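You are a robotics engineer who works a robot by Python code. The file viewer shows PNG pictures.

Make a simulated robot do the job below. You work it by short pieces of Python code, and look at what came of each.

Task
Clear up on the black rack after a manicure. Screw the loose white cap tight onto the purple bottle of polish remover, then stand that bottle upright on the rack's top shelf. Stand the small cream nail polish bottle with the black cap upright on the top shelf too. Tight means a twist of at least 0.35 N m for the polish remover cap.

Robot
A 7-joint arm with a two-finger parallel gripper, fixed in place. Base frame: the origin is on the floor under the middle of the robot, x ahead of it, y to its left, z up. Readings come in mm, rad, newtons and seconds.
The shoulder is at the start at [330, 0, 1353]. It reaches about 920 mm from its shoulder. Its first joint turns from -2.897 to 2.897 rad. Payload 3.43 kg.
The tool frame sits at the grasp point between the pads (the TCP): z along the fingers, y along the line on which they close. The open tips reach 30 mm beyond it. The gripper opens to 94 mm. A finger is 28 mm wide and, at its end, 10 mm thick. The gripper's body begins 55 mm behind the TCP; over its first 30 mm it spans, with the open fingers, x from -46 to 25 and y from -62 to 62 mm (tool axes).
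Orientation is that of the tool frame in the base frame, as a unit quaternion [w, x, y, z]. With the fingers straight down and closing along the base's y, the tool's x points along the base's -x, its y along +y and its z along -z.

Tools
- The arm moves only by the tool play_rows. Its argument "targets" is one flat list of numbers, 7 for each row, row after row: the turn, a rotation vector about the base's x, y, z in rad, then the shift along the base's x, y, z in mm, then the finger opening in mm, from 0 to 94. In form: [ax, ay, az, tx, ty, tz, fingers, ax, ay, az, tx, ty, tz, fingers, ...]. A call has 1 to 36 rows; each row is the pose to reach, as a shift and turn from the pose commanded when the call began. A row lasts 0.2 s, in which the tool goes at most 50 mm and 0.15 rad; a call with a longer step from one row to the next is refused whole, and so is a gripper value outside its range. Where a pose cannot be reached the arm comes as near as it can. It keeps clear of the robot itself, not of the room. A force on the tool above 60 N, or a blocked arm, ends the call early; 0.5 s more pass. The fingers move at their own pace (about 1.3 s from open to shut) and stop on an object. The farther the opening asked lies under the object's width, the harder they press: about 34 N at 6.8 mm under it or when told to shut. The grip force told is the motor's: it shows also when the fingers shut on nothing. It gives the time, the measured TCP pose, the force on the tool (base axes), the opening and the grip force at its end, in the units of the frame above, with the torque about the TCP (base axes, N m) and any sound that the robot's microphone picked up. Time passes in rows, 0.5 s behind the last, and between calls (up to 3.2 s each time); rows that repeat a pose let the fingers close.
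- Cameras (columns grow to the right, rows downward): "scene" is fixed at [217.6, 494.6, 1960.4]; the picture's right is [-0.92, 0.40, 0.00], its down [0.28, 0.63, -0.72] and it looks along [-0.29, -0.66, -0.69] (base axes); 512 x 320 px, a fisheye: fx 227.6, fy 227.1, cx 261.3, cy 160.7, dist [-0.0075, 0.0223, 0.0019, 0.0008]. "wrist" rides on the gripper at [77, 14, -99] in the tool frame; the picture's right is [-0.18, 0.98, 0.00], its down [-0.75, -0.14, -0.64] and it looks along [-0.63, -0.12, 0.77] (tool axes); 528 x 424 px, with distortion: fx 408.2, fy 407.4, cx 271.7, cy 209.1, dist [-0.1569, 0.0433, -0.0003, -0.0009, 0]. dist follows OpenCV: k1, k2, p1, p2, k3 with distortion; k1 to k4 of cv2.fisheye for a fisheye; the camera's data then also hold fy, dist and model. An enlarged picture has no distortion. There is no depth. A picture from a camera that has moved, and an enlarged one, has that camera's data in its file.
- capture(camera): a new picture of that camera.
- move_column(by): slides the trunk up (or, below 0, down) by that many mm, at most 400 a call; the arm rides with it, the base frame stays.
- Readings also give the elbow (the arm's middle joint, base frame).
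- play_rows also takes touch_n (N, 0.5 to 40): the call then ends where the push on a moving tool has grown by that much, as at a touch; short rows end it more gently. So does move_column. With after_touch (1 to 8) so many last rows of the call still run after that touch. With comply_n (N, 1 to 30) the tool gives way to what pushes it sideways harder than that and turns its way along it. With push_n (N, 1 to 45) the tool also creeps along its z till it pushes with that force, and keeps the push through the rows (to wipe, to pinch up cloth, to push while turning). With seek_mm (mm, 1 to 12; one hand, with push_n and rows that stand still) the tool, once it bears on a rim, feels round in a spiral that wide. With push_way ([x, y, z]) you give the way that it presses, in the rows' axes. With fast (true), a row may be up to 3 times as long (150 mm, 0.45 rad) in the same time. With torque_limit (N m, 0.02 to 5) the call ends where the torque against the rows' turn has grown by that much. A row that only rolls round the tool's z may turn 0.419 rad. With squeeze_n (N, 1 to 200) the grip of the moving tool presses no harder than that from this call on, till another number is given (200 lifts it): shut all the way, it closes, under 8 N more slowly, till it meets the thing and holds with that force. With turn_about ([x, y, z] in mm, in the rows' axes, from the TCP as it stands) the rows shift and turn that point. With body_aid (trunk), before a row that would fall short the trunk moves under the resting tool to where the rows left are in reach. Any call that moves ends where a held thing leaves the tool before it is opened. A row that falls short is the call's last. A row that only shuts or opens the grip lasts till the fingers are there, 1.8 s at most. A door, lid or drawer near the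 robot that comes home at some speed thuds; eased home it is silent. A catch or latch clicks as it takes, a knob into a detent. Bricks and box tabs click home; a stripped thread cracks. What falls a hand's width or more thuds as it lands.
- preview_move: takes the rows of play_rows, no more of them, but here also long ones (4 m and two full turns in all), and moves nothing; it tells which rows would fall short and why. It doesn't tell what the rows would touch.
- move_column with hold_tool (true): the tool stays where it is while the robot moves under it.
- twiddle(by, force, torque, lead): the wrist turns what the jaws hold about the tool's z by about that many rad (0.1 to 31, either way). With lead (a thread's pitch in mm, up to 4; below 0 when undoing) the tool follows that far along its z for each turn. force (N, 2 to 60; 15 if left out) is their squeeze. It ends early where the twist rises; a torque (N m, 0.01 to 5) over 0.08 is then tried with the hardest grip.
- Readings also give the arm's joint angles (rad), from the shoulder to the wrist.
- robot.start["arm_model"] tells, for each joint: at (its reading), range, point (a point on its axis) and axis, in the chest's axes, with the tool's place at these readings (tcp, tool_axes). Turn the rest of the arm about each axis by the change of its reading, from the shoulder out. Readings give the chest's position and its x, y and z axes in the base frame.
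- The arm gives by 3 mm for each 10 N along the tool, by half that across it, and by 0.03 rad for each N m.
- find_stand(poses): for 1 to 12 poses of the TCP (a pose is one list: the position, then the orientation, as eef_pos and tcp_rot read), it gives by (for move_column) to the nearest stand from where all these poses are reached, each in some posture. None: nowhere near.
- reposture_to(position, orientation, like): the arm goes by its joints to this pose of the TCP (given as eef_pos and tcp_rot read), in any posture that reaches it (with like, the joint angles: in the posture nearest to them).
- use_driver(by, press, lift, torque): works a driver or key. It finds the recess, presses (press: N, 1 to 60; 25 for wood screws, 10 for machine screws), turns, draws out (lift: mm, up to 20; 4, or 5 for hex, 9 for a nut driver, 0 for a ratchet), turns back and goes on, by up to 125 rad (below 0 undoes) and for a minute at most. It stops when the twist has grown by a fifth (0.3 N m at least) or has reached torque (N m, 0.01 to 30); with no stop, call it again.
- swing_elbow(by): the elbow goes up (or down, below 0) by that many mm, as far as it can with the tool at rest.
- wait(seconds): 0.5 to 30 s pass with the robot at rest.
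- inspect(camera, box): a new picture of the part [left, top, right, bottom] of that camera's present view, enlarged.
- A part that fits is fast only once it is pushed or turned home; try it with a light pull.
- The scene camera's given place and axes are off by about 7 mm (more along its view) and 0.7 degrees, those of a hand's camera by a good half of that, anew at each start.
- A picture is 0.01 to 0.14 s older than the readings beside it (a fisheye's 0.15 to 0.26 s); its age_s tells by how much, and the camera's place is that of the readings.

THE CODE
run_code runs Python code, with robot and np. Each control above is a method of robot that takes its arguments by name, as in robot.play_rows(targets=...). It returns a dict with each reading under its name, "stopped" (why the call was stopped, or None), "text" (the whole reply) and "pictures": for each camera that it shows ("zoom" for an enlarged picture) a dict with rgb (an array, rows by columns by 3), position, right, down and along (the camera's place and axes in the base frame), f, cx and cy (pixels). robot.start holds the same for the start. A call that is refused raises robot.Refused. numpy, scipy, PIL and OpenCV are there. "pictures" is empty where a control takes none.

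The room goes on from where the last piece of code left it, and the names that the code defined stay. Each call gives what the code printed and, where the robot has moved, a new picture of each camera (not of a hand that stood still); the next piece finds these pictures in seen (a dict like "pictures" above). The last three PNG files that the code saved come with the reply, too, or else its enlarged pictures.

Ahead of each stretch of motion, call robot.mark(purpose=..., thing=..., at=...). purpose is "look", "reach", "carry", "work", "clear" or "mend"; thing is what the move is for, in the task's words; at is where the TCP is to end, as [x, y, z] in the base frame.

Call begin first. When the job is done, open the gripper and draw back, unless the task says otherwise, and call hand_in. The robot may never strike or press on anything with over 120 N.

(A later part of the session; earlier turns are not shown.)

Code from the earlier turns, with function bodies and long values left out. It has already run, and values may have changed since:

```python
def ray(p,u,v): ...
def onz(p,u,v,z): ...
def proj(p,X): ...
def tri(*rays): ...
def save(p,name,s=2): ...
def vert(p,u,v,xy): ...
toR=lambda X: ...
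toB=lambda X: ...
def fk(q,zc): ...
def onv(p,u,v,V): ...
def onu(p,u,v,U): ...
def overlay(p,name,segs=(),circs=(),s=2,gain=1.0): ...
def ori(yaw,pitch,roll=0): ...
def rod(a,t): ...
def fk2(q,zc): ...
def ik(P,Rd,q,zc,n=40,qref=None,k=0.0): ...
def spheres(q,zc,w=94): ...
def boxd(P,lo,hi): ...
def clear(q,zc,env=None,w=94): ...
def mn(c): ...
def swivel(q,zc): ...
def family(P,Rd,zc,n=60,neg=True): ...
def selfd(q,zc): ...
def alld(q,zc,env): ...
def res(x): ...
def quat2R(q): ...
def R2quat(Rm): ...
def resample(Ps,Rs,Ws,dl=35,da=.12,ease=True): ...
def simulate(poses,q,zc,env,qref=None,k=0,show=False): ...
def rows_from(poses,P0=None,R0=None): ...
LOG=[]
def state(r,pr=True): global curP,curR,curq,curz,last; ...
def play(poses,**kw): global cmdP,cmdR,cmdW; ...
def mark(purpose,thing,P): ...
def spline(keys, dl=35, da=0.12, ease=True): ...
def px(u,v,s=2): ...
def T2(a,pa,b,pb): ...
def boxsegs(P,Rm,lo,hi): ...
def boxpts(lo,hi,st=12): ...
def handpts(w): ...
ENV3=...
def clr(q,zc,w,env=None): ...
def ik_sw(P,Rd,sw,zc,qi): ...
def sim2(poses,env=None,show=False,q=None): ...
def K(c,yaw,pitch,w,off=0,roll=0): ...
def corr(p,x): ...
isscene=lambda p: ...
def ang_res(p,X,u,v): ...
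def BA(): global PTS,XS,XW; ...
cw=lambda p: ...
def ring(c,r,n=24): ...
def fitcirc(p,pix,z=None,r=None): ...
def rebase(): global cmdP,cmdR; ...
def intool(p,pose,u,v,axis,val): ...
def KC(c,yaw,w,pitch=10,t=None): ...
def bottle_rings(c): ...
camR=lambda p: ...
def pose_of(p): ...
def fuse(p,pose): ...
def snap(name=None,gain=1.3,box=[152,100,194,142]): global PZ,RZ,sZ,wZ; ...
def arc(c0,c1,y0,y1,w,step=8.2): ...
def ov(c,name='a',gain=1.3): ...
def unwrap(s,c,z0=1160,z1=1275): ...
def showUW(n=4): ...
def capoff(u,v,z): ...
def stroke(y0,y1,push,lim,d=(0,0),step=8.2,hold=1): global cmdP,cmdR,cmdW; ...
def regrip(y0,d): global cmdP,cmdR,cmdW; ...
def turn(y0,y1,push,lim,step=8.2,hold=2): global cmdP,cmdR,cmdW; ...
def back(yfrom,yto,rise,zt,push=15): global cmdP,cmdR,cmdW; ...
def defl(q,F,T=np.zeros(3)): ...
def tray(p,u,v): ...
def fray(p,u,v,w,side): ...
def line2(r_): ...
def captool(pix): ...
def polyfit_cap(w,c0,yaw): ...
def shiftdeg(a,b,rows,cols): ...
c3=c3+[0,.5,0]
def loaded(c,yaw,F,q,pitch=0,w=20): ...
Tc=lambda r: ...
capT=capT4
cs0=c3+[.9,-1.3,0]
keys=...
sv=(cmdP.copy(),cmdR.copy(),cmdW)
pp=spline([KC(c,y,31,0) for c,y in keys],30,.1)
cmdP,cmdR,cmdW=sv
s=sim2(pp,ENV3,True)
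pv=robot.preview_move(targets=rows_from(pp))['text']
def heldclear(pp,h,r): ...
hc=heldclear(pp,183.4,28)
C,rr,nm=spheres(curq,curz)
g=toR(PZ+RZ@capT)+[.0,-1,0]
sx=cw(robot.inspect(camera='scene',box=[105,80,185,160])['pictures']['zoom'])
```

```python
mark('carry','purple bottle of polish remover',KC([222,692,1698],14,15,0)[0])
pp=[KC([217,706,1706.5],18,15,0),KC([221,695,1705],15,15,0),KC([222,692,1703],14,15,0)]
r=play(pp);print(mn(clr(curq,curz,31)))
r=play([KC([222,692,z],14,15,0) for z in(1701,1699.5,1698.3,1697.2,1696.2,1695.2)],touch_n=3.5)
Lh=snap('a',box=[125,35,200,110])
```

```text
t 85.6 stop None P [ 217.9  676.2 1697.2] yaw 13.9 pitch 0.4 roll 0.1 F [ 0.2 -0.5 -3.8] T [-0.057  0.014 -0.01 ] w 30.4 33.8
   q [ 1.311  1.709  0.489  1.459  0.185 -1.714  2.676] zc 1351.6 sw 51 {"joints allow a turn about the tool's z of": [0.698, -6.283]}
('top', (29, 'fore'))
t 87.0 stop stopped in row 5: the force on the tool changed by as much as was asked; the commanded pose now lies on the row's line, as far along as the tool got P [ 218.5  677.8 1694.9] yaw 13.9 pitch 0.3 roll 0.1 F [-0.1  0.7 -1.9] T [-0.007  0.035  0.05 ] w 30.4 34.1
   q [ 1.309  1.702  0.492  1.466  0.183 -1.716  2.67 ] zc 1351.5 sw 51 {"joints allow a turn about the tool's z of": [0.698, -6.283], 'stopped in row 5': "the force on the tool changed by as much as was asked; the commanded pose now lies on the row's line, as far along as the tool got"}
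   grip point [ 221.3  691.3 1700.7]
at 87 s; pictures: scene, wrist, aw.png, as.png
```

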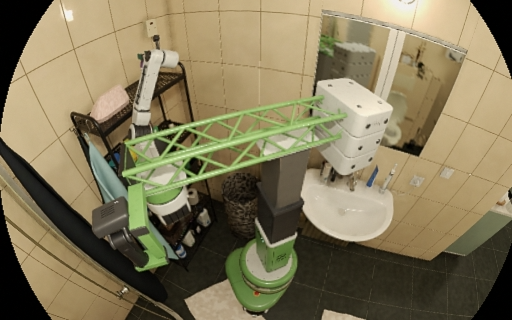

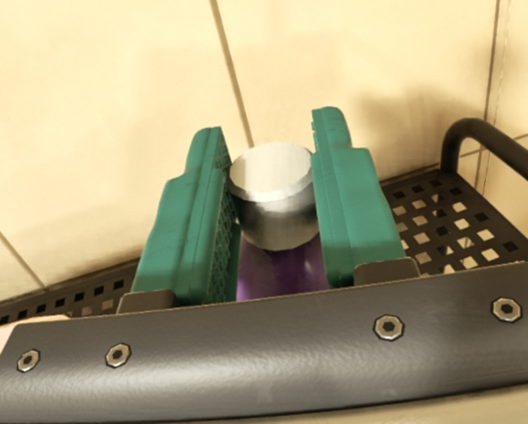

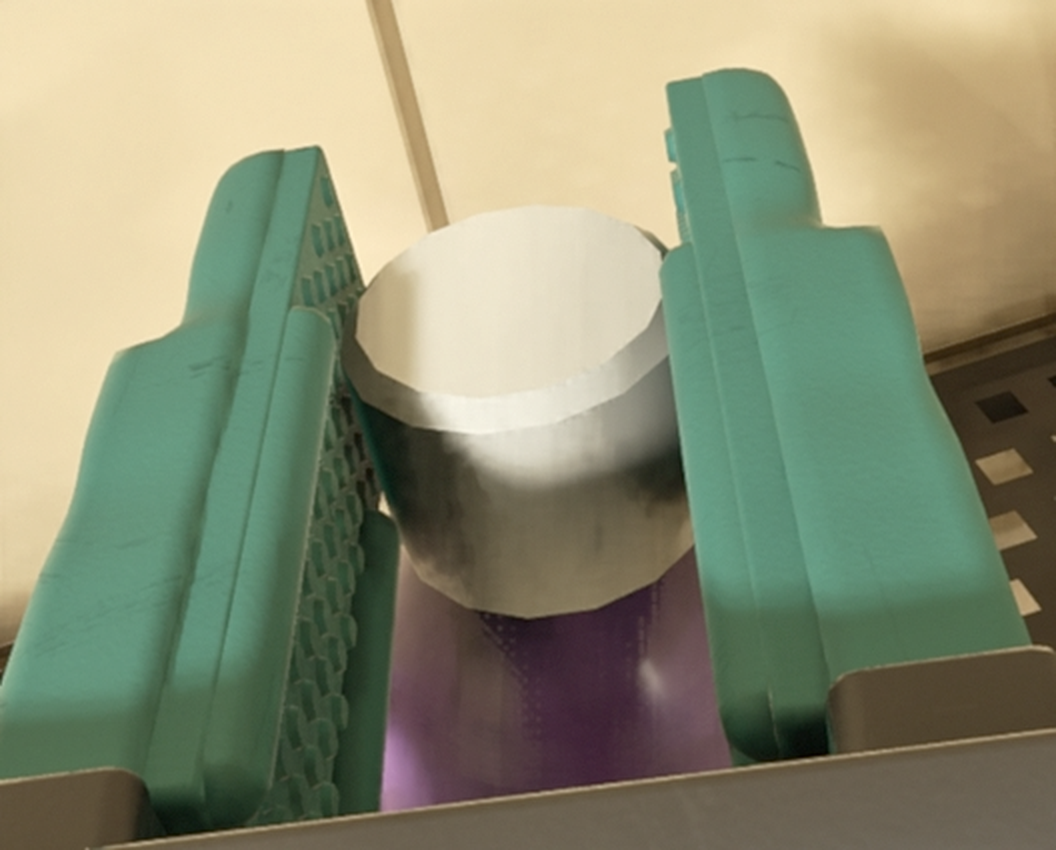

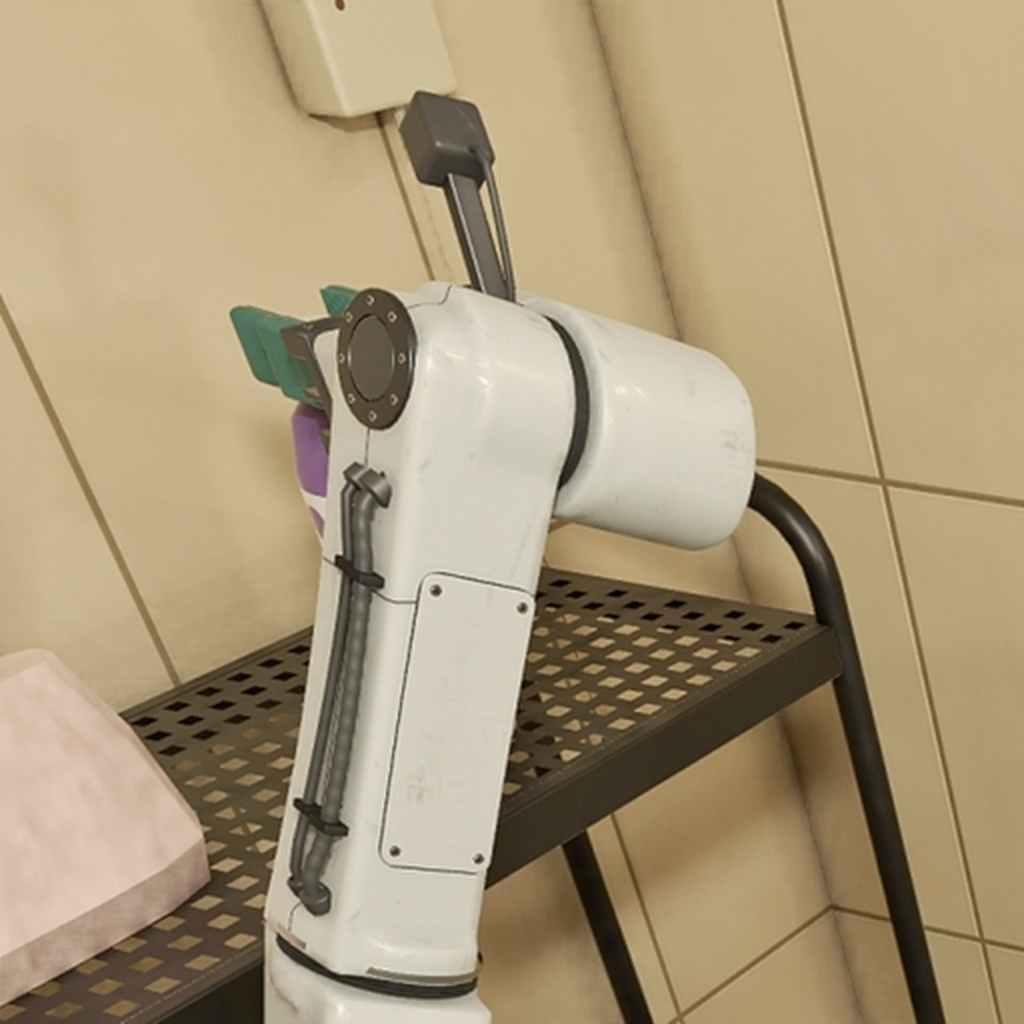

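```python
cmdP,cmdR,cmdW=KC([222,692,1700.7],14,15,0)
mark('clear','purple bottle of polish remover',KC([200,600,1700],14,15,0)[0])
r=play([KC([222.5,694,1699.6],14,15,0),KC([222.5,694,1699.6],14,48,0)])
Li=snap();ov(toR(PZ+RZ@capT))
NP=toR(PTS['polish']);capT5=np.array([11.,0,13.])
ENV5=dict(ENV3,bottle=([193,663,1515],[253,726,1665]),capb=([206,677,1665],[240,713,1699]))
pp2=spline([KC([208,635,1703],14,48,0),KC([212,580,1680],12,48,0),KC([250,555,1560],10,46,2),KC([305,560,1380],8,44,6,capT5),KC([330,600,1280],8,42,9,capT5),KC(NP+[-10,-70,16],8,40,10,capT5)],38,.12)
s=sim2(pp2,ENV5,True);print(s,robot.preview_move(targets=rows_from(pp2))['text'])
for sw in(30,50,65):
    q=curq.copy();o=[]
    for P,Rm,w in pp2[2::2]+[KC(NP,8,40,10,capT5)]:
        q,e=ik_sw(P,Rm,sw,curz,q);c=mn(clr(q,curz,w,ENV5));o.append((round(swivel(q,curz)),c[0],c[1][0]))
    print(sw,o)
```

```text
t 87.9 stop None P [ 219.2  680.5 1693. ] yaw 14.0 pitch 0.4 roll -0.1 F [0.6 0.4 0.4] T [ 0.007  0.021 -0.02 ] w 48.5 0.1
   q [ 1.307  1.698  0.492  1.463  0.182 -1.71   2.67 ] zc 1351.5 sw 51 {"joints allow a turn about the tool's z of": [0.698, -6.283]}
   grip point [ 222.8  693.8 1698.9]
0 [ 1.3   1.7   0.5   1.51  0.18 -1.76  2.67] [ 213.  663. 1696.] 52 ('capb', (2, 'hand')) 0.0
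1 [ 1.31  1.72  0.52  1.6   0.19 -1.86  2.68] [ 205.  628. 1697.] 55 ('bottle', (18, 'hand')) 0.0
2 [ 1.34  1.73  0.55  1.67  0.21 -1.96  2.67] [ 204.  593. 1691.] 58 ('top', (35, 'upper')) 0.0
3 [ 1.54  1.57  0.42  1.78  0.54 -1.97  2.89] [ 211.  565. 1671.] 44 ('bottle', (63, 'hand')) 0.0
4 [ 1.55  1.52  0.47  1.82  0.58 -2.    2.85] [ 224.  554. 1639.] 45 ('bottle', (73, 'hand')) 0.0
5 [ 1.58  1.44  0.49  1.87  0.64 -2.01  2.84] [ 234.  547. 1605.] 43 ('bottle', (80, 'hand')) 0.0
6 [ 1.59  1.36  0.51  1.91  0.69 -2.01  2.82] [ 243.  543. 1571.] 42 ('top', (55, 'hand')) 0.0
7 [ 1.6   1.29  0.55  1.93  0.73 -2.01  2.78] [ 253.  539. 1536.] 42 ('top', (43, 'hand')) 0.0
8 [ 1.6   1.23  0.58  1.94  0.75 -2.    2.73] [ 263.  537. 1501.] 41 ('top', (44, 'hand')) 0.0
9 [ 1.6   1.17  0.61  1.93  0.78 -1.99  2.68] [ 275.  536. 1467.] 41 ('top', (45, 'hand')) 0.0
10 [ 1.6   1.11  0.63  1.91  0.8  -1.97  2.62] [ 286.  537. 1432.] 40 ('top', (58, 'hand')) 0.0
11 [ 1.6   1.06  0.65  1.89  0.81 -1.94  2.56] [ 296.  541. 1398.] 39 ('top', (84, 'hand')) 0.0
12 [ 1.6   1.    0.67  1.86  0.82 -1.9   2.5 ] [ 305.  548. 1363.] 38 ('postR', (88, 'hand')) 0.0
13 [ 1.59  0.95  0.67  1.82  0.81 -1.85  2.44] [ 312.  558. 1329.] 36 ('postR', (77, 'hand')) 0.0
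14 [ 1.58  0.91  0.67  1.77  0.8  -1.8   2.38] [ 320.  571. 1296.] 35 ('postR', (65, 'hand')) 0.0
15 [ 1.57  0.89  0.66  1.7   0.79 -1.73  2.31] [ 330.  589. 1267.] 35 ('postR', (53, 'hand')) 0.0
16 [ 1.55  0.88  0.65  1.62  0.77 -1.65  2.27] [ 335.  617. 1245.] 34 ('postR', (45, 'hand')) 0.0
17 [ 1.53  0.89  0.63  1.54  0.74 -1.57  2.23] [ 338.  650. 1231.] 34 ('postR', (41, 'hand')) 0.0
18 [ 1.52  0.9   0.62  1.49  0.73 -1.53  2.22] [ 339.  668. 1226.] 34 ('postR', (33, 'hand')) 0.0
(19, array([ 1.52,  0.9 ,  0.62,  1.49,  0.73, -1.53,  2.22]), 34, (2, 0, ('capb', (2, 'hand')))) every row is in reach
30 [(35, 'bottle', 38), (35, 'bottle', 73), (30, 'top', 55), (30, 'top', 44), (30, 'top', 58), (30, 'postR', 88), (30, 'postR', 65), (30, 'postR', 45), (30, 'postR', 33), (30, 'mid', 24)]
50 [(50, 'bottle', 38), (41, 'bottle', 73), (39, 'top', 55), (39, 'top', 44), (41, 'top', 58), (46, 'postR', 88), (50, 'postR', 65), (50, 'postR', 45), (50, 'postR', 33), (50, 'mid', 24)]
65 [(65, 'top', 23), (41, 'bottle', 73), (39, 'top', 55), (39, 'top', 43), (41, 'top', 58), (46, 'postR', 88), (59, 'box', 64), (65, 'postR', 45), (65, 'postR', 33), (65, 'mid', 24)]
at 88 s; pictures: scene, wrist, aw.png, as.png
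```

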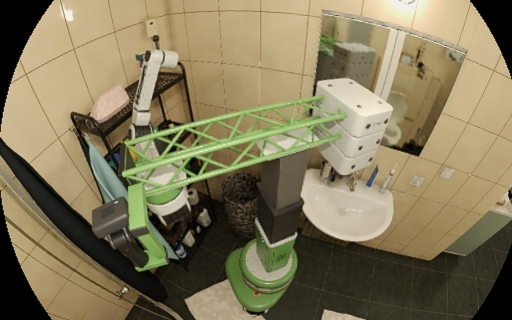

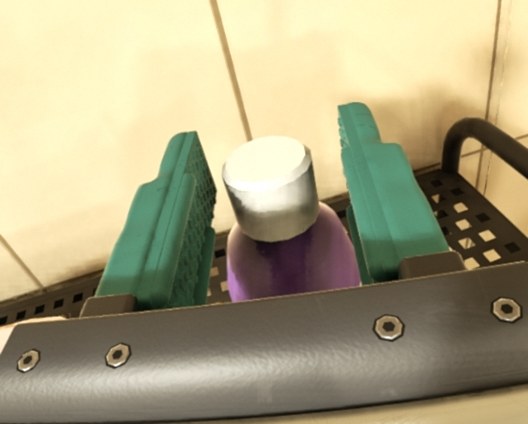

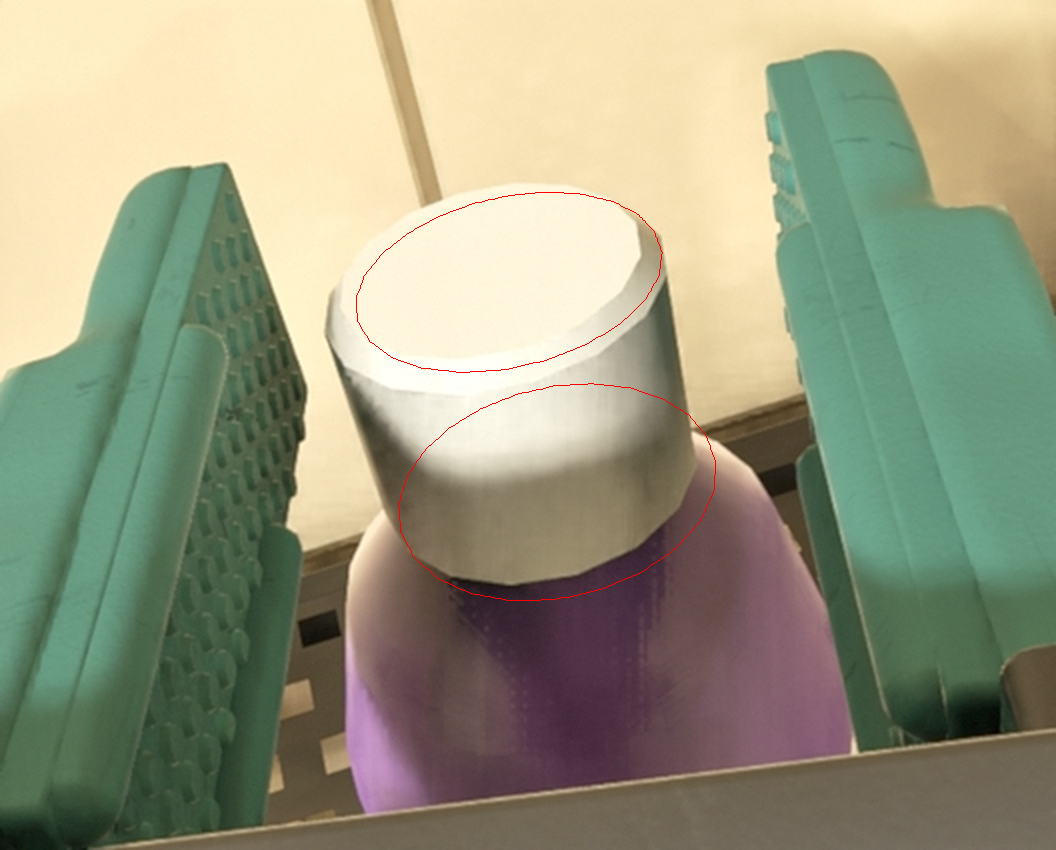

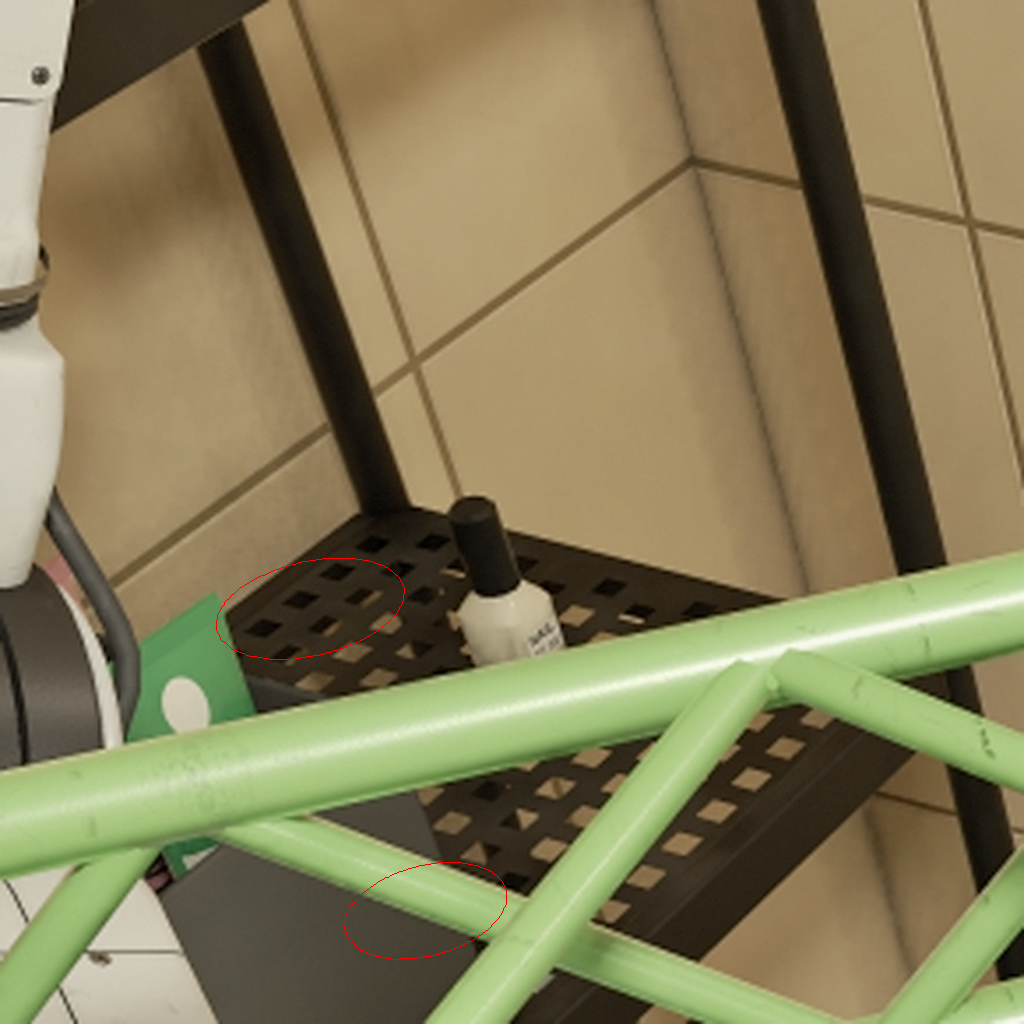

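```python
ENV5=dict(ENV3,bottle=([193,668,1515],[250,726,1665]),capb=([208,684,1665],[234,710,1699]))
pp2=spline([KC([214.5,662,1702],14,52,0),KC([208,630,1701],14,52,-1),KC([218,582,1672],13,50,-4),KC([255,555,1560],11,46,-2),KC([305,560,1380],9,44,5,capT5),KC([326,600,1280],10,40,9,capT5),KC(NP+[-12,-70,16],10,38,10,capT5)],38,.12)
s=sim2(pp2,ENV5);pv=robot.preview_move(targets=rows_from(pp2))['text'];print(s,pv)
if s[3][0]>3 and pv.startswith('every'):
    mark('reach','small cream nail polish bottle',KC(NP,10,38,10,capT5)[0])
    r=play(pp2);capT=capT5;print(mn(clr(curq,curz,38,ENV5)))
    w=robot.inspect(camera='wrist',box=[165,50,385,270])['pictures']['zoom'];wZ,PZ,RZ=fuse(w,(curP,curR))
    overlay(wZ,'a.png',ring(NP,6)+ring(NP-[0,0,30],8)+ring([NP[0],NP[1],1150],14),gain=1.5)
    sT=cw(robot.inspect(camera='scene',box=[125,35,200,110])['pictures']['zoom']);g=np.array([221.5,696.5,1698.5])
    overlay(sT,'b.png',ring(g,13.5)+ring([g[0],g[1],1515],26),gain=1.2)
```

```text
(18, array([ 1.44,  0.93,  0.73,  1.52,  0.64, -1.55,  2.18]), 40, (11, 0, ('capb', (11, 'hand')))) every row is in reach
t 92.2 stop None P [ 336.   668.2 1225.7] yaw 10.2 pitch 10.1 roll -0.0 F [ 0.4 -0.   1.1] T [-0.    -0.028  0.03 ] w 39.9 0.0
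   q [ 1.517  0.859  0.579  1.538  0.726 -1.48   2.265] zc 1351.6 sw 31 {"joints allow a turn about the tool's z of": [1.92, -5.585]}
('postR', (38, 'hand'))
at 92 s; pictures: scene, wrist, a.png, b.png
```

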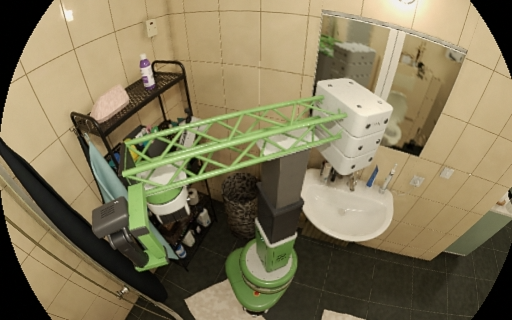

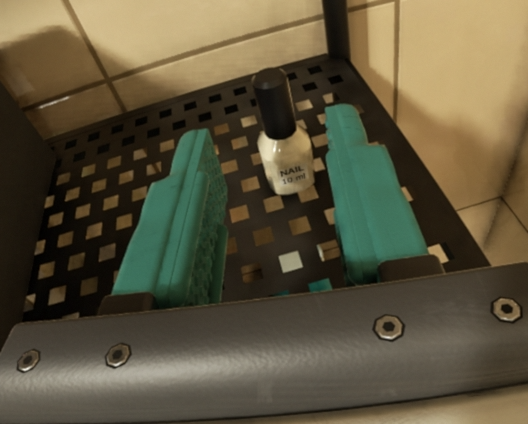

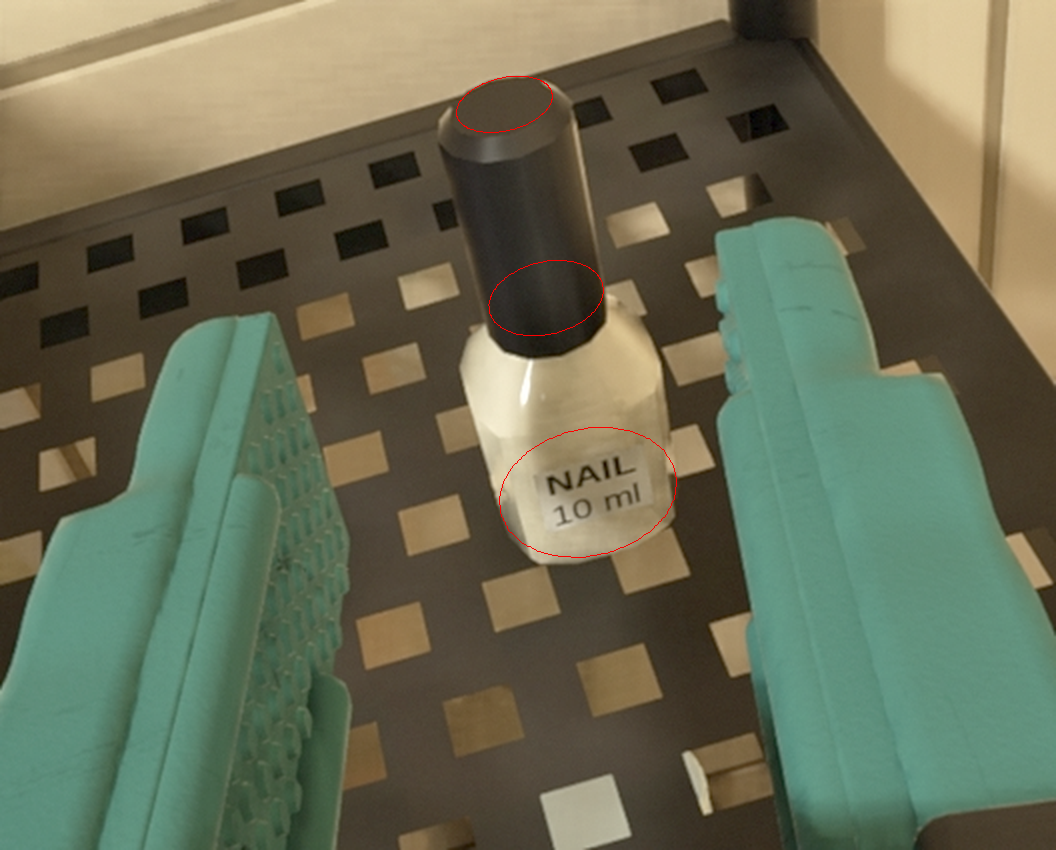

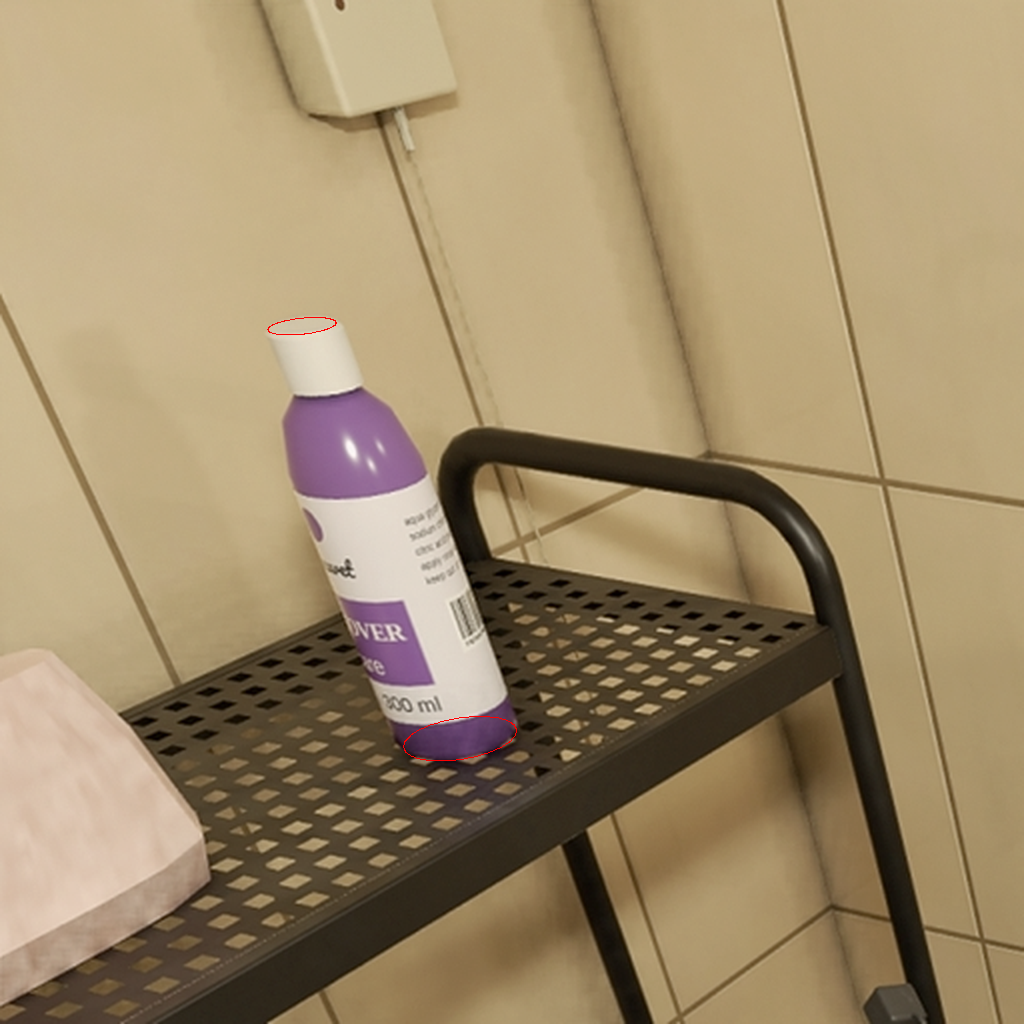

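```python
capT5=np.array([12.5,0,12.5]);capT=capT5
pp=spline([KC(NP+[-4.5,-26,4],10,36,10),KC(NP,10,34,10)],26,.1)
print(sim2(pp,ENV5))
r=play(pp);snap();off=toR(PZ+RZ@capT)-NP;print(off)
overlay(wZ,'a.png',ring(NP+off,6)+ring(NP+off-[0,0,33],8.3),gain=1.5)
if abs(off[0])<2.5:
    r=play([KC(NP,10,0,10)],squeeze_n=15);Lj=snap();overlay(wZ,'b.png',ring(toR(PZ+RZ@capT),6),gain=1.5)
DZ=365.3;DP=np.array([322,692,NP[2]+DZ])
sv=cmdW;cmdW=17
pp3=spline([KC(NP+[0,-5,16],10,17),KC([342,670,1275],10,17),KC([328,585,1360],11,17),KC([318,562,1480],12,17),KC([315,566,1580],13,17),KC([317,610,1618],13,17),KC(DP+[-1,-12,22],13,17),KC(DP+[0,0,6],13,17)],34,.1);cmdW=sv
s=sim2(pp3,ENV5,True);print(s,robot.preview_move(targets=rows_from(pp3))['text'],heldclear(pp3,68,16))
for sw in(30,45,60):
    q=curq.copy();o=[]
    for P,Rm,w in pp3[2::2]+[KC(DP,13,17)]:
        q,e=ik_sw(P,Rm,sw,curz,q);c=mn(clr(q,curz,w,ENV5));o.append((round(swivel(q,curz)),c[0],c[1][0]))
    print(sw,o)
```

```text
(4, array([ 1.5 ,  0.94,  0.53,  1.28,  0.7 , -1.3 ,  2.18]), 33, (22, 3, ('mid', (22, 'hand'))))
t 93.5 stop None P [ 348.   737.7 1208.9] yaw 10.1 pitch 10.3 roll -0.1 F [ 0.1  1.  -0.1] T [-0.014 -0.    -0.01 ] w 33.7 0.2
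   q [ 1.497  0.946  0.543  1.283  0.688 -1.304  2.183] zc 1351.6 sw 34 {"joints allow a turn about the tool's z of": [1.745, -5.585]}
   grip point [ 350.4  752.5 1219. ]
[-0.254  0.11   0.846]
t 95.7 stop None P [ 348.4  738.  1208.7] yaw 9.9 pitch 10.2 roll -0.1 F [ 0.4 -0.2  2.4] T [ 0.042 -0.028 -0.04 ] w 16.7 13.1
   q [ 1.497  0.946  0.543  1.281  0.689 -1.302  2.18 ] zc 1351.7 sw 34 {'mean force': [-0.02, 0.07, 0.76], "joints allow a turn about the tool's z of": [1.745, -5.585]}
   grip point [ 350.7  752.8 1218.8]
0 [ 1.5   0.96  0.54  1.31  0.68 -1.33  2.21] [ 348.  733. 1224.] 34 ('postR', (30, 'hand')) 0.0
1 [ 1.51  0.95  0.55  1.41  0.68 -1.41  2.25] [ 346.  706. 1243.] 33 ('postR', (28, 'hand')) 0.0
2 [ 1.52  0.93  0.57  1.51  0.69 -1.5   2.29] [ 342.  675. 1255.] 33 ('postR', (31, 'hand')) 0.0
3 [ 1.54  0.92  0.58  1.59  0.7  -1.58  2.33] [ 338.  646. 1272.] 33 ('postR', (45, 'hand')) 0.0
4 [ 1.56  0.93  0.59  1.66  0.71 -1.66  2.37] [ 334.  619. 1292.] 33 ('postR', (57, 'hand')) 0.0
5 [ 1.58  0.95  0.6   1.72  0.72 -1.73  2.41] [ 331.  595. 1314.] 34 ('postR', (63, 'hand')) 0.0
6 [ 1.61  0.99  0.59  1.76  0.72 -1.8   2.46] [ 327.  575. 1341.] 35 ('postR', (69, 'hand')) 0.0
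7 [ 1.62  1.04  0.58  1.79  0.72 -1.85  2.51] [ 322.  564. 1372.] 36 ('postR', (76, 'hand')) 0.0
8 [ 1.64  1.1   0.56  1.79  0.7  -1.89  2.56] [ 319.  555. 1405.] 36 ('top', (74, 'hand')) 0.0
9 [ 1.66  1.16  0.54  1.78  0.69 -1.92  2.6 ] [ 316.  550. 1438.] 37 ('top', (48, 'hand')) 0.0
10 [ 1.67  1.23  0.52  1.75  0.67 -1.94  2.64] [ 315.  548. 1471.] 38 ('top', (33, 'hand')) 0.0
11 [ 1.69  1.3   0.49  1.71  0.66 -1.95  2.67] [ 315.  548. 1505.] 38 ('top', (33, 'hand')) 0.0
12 [ 1.7   1.37  0.46  1.66  0.64 -1.94  2.7 ] [ 314.  550. 1538.] 38 ('top', (36, 'hand')) 0.0
13 [ 1.71  1.44  0.43  1.6   0.62 -1.94  2.73] [ 312.  552. 1572.] 38 ('top', (50, 'hand')) 0.0
14 [ 1.71  1.5   0.39  1.51  0.6  -1.88  2.74] [ 312.  573. 1598.] 37 ('top', (64, 'hand')) 0.0
15 [ 1.69  1.53  0.35  1.43  0.58 -1.81  2.74] [ 314.  604. 1608.] 35 ('bottle', (61, 'hand')) 0.0
16 [ 1.66  1.53  0.33  1.37  0.56 -1.73  2.73] [ 316.  637. 1604.] 34 ('bottle', (47, 'hand')) 0.0
17 [ 1.64  1.51  0.3   1.32  0.54 -1.66  2.72] [ 318.  669. 1593.] 32 ('bottle', (36, 'hand')) 0.0
18 [ 1.62  1.49  0.3   1.33  0.53 -1.64  2.71] [ 319.  678. 1579.] 32 ('bottle', (27, 'hand')) 0.0
(19, array([ 1.62,  1.49,  0.3 ,  1.33,  0.53, -1.64,  2.71]), 32, (27, 18, ('bottle', (27, 'hand')))) every row is in reach [16, 35, 47, 63, 65, 69, 77, 85, 75, 50, 38, 38, 36, 34, 28, 34, 30, 19, 5]
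30 [(30, 'postR', 31), (30, 'postR', 57), (30, 'postR', 69), (30, 'top', 74), (30, 'top', 33), (30, 'top', 36), (30, 'top', 64), (30, 'bottle', 47), (30, 'bottle', 27), (30, 'top', 22)]
45 [(45, 'postR', 31), (45, 'postR', 57), (45, 'postR', 69), (45, 'top', 74), (43, 'top', 33), (43, 'top', 36), (45, 'top', 64), (45, 'bottle', 47), (45, 'bottle', 27), (45, 'top', 22)]
60 [(60, 'postR', 31), (60, 'box', 52), (60, 'box', 57), (48, 'top', 74), (43, 'top', 33), (44, 'top', 36), (60, 'top', 64), (60, 'bottle', 47), (60, 'bottle', 27), (60, 'top', 22)]
at 96 s; pictures: scene, wrist, a.png, b.png
```

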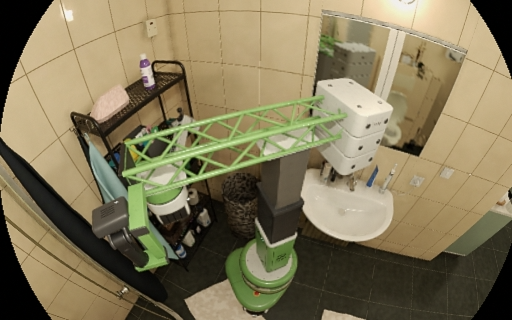

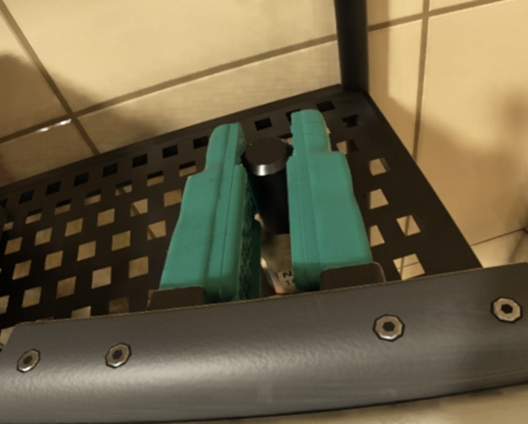

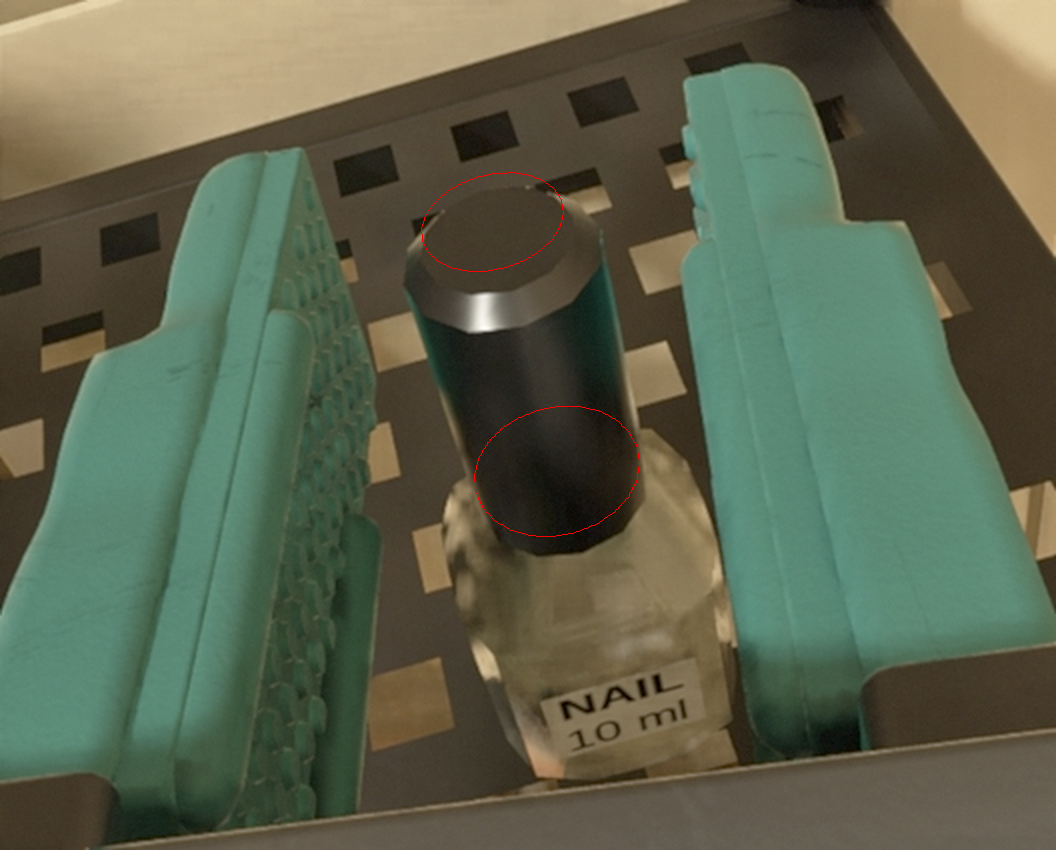

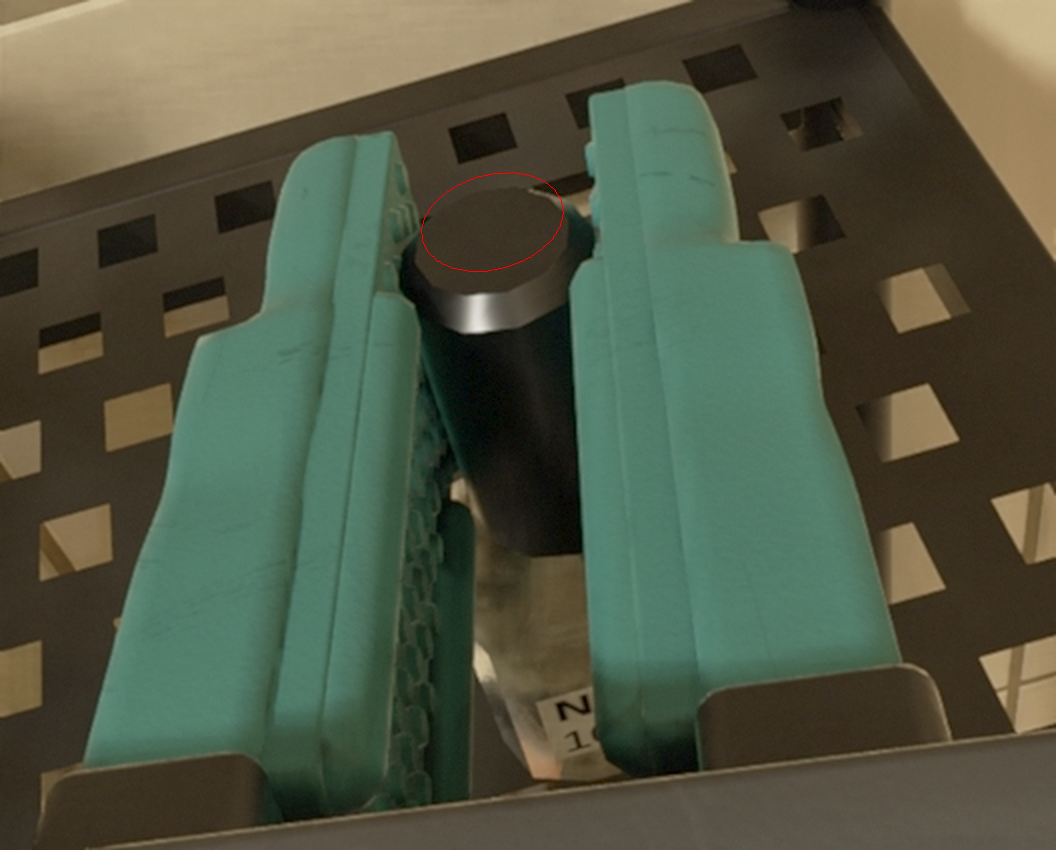

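```python
mark('carry','small cream nail polish bottle',KC(DP,13,0)[0])
r=play([(a,b,0) for a,b,c in pp3]);print(mn(clr(curq,curz,17,ENV5)))
if r['stopped'] is None and r['grip_width']>14:
    r=play([KC(DP+[0,0,z],13,0) for z in(4,2.5,1.4,.5,-.3,-1.1,-1.9)],touch_n=2.5)
Lk=snap('a',box=[135,45,200,110])
```

```text
t 99.9 stop None P [ 319.6  679.8 1578.3] yaw 12.8 pitch 10.2 roll -0.1 F [ 0.6  0.2 -0.5] T [-0.028 -0.     0.01 ] w 16.7 12.9
   q [ 1.625  1.484  0.302  1.328  0.536 -1.635  2.705] zc 1351.9 sw 31 {"joints allow a turn about the tool's z of": [1.047, -6.109]}
('top', (26, 'hand'))
t 101.6 stop stopped in row 6: the force on the tool changed by as much as was asked; the commanded pose now lies on the row's line, as far along as the tool got P [ 319.1  678.5 1573.6] yaw 12.9 pitch 10.2 roll -0.1 F [-0.8  0.4  0.9] T [0.007 0.035 0.05 ] w 16.7 12.7
   q [ 1.621  1.471  0.307  1.342  0.536 -1.641  2.702] zc 1351.9 sw 31 {"joints allow a turn about the tool's z of": [1.047, -6.109], 'stopped in row 6': "the force on the tool changed by as much as was asked; the commanded pose now lies on the row's line, as far along as the tool got"}
   grip point [ 322.4  692.  1583.5]
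at 102 s; pictures: scene, wrist, aw.png, as.png
```

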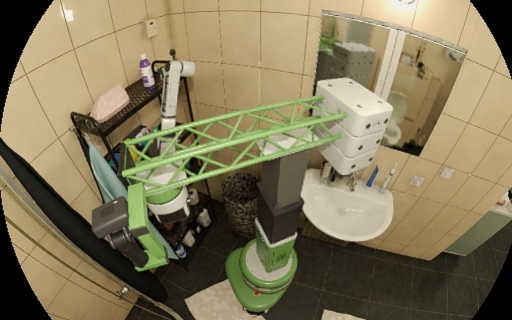

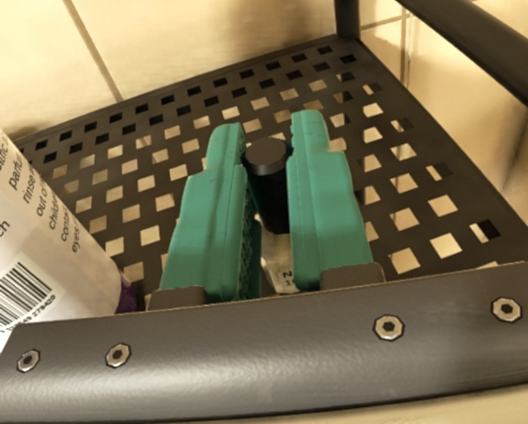

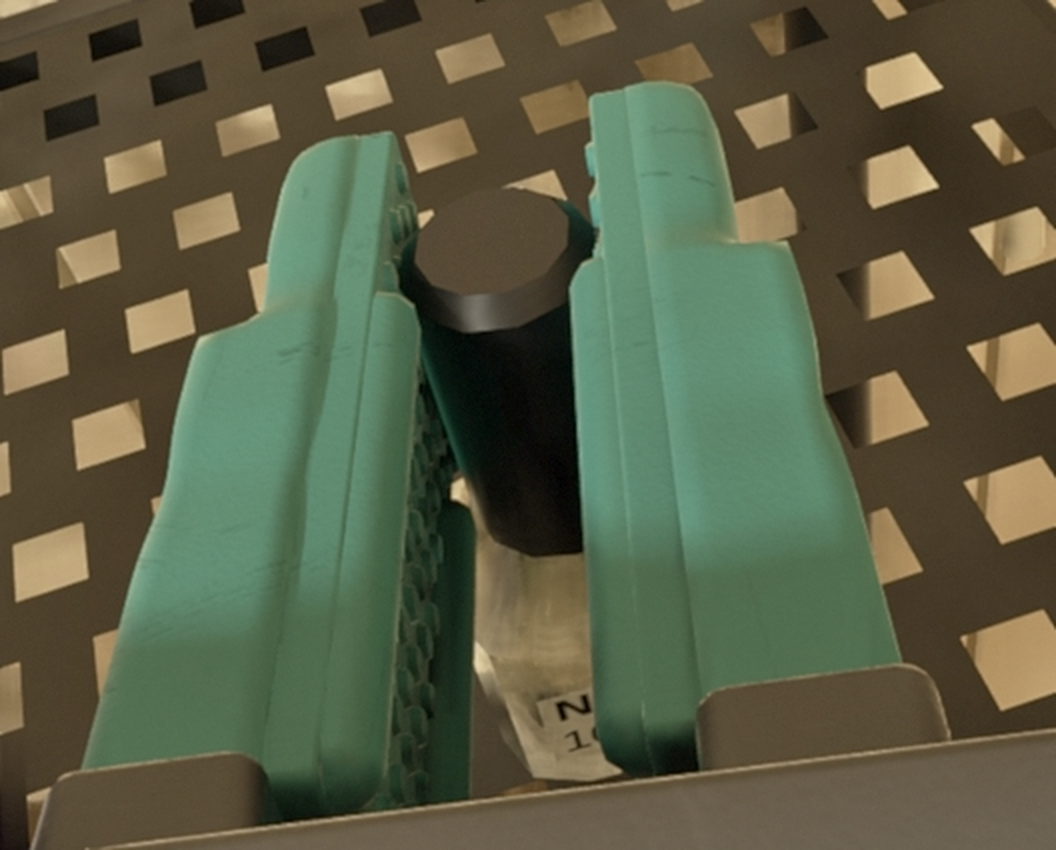

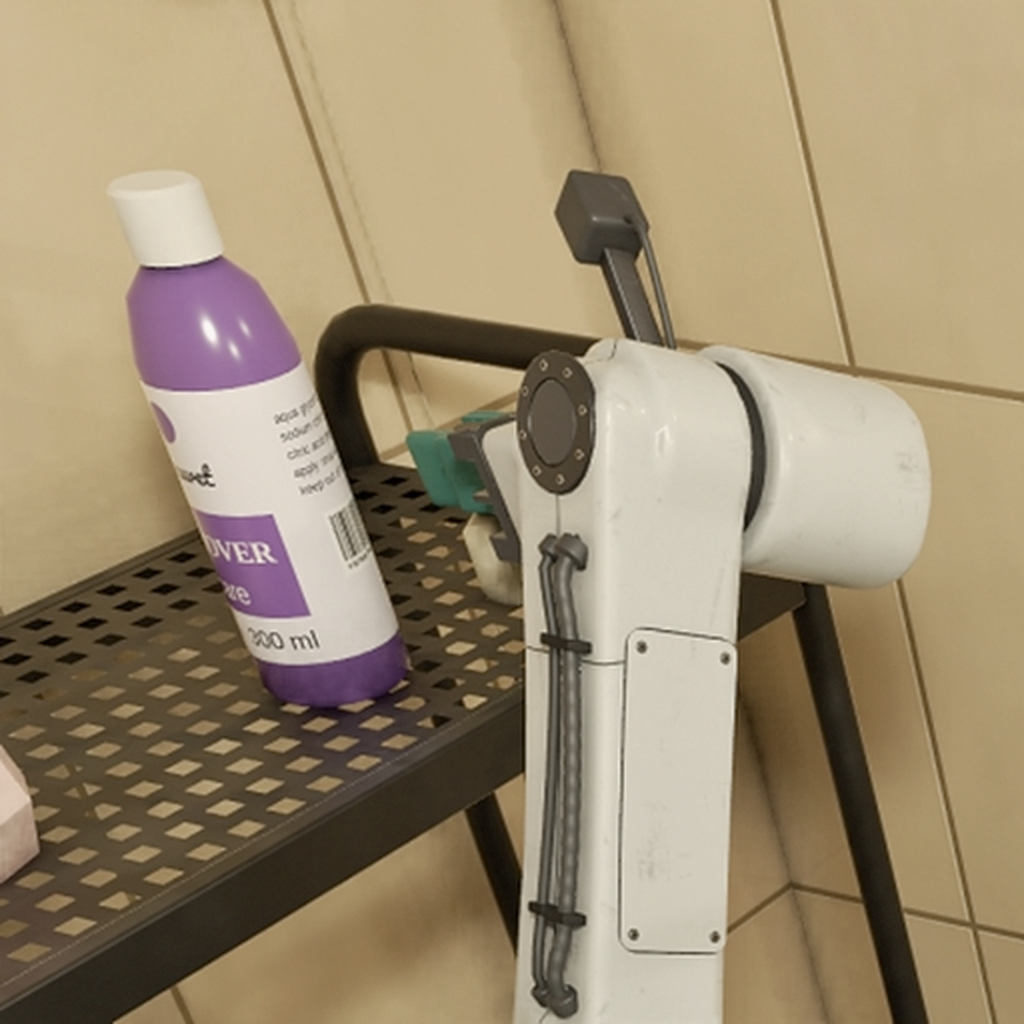

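```python
cmdP,cmdR,cmdW=KC(DP,13,40)
pp=[KC(DP,13,40)]+spline([KC(DP+[-8,-35,7],13,46),KC(DP+[-18,-80,16],13,60,6),KC(DP+[-26,-140,22],14,80,0)],34,.1)
s=sim2(pp,ENV5);pv=robot.preview_move(targets=rows_from(pp))['text'];print(s,pv)
if s[3][0]>12 and pv.startswith('every'):
    mark('clear','small cream nail polish bottle',pp[-1][0])
    r=play(pp)
f1=cw(robot.inspect(camera='scene',box=[135,45,200,110])['pictures']['zoom']);overlay(f1,'a.png',ring(DP,6)+ring(DP-[0,0,68],14),gain=1.2)
f2=robot.inspect(camera='scene',box=[65,50,195,150])['pictures']['zoom'];overlay(f2,'b.png',gain=1.2)
f3=robot.inspect(camera='scene',box=[70,90,250,280])['pictures']['zoom'];overlay(f3,'c.png',gain=1.2)
print(set(k for x in LOG for k in x)-set(robot.start))
```

```text
(7, array([ 1.66,  1.41,  0.49,  1.74,  0.65, -1.87,  2.75]), 42, (22, 0, ('top', (22, 'hand')))) every row is in reach
t 104.0 stop None P [ 292.4  542.1 1591. ] yaw 14.0 pitch 0.2 roll -0.1 F [ 0.4 -0.2  0. ] T [0.   0.   0.03] w 80.3 0.1
   q [ 1.655  1.414  0.499  1.737  0.646 -1.876  2.745] zc 1354.2 sw 42 {"joints allow a turn about the tool's z of": [1.047, -6.283]}
{'stopped in row 12', 'stopped in row 6', "joints allow a turn about the tool's z of", 'stopped in row 5', 'mean force'}
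at 104 s; pictures: scene, wrist, a.png, b.png, c.png
```

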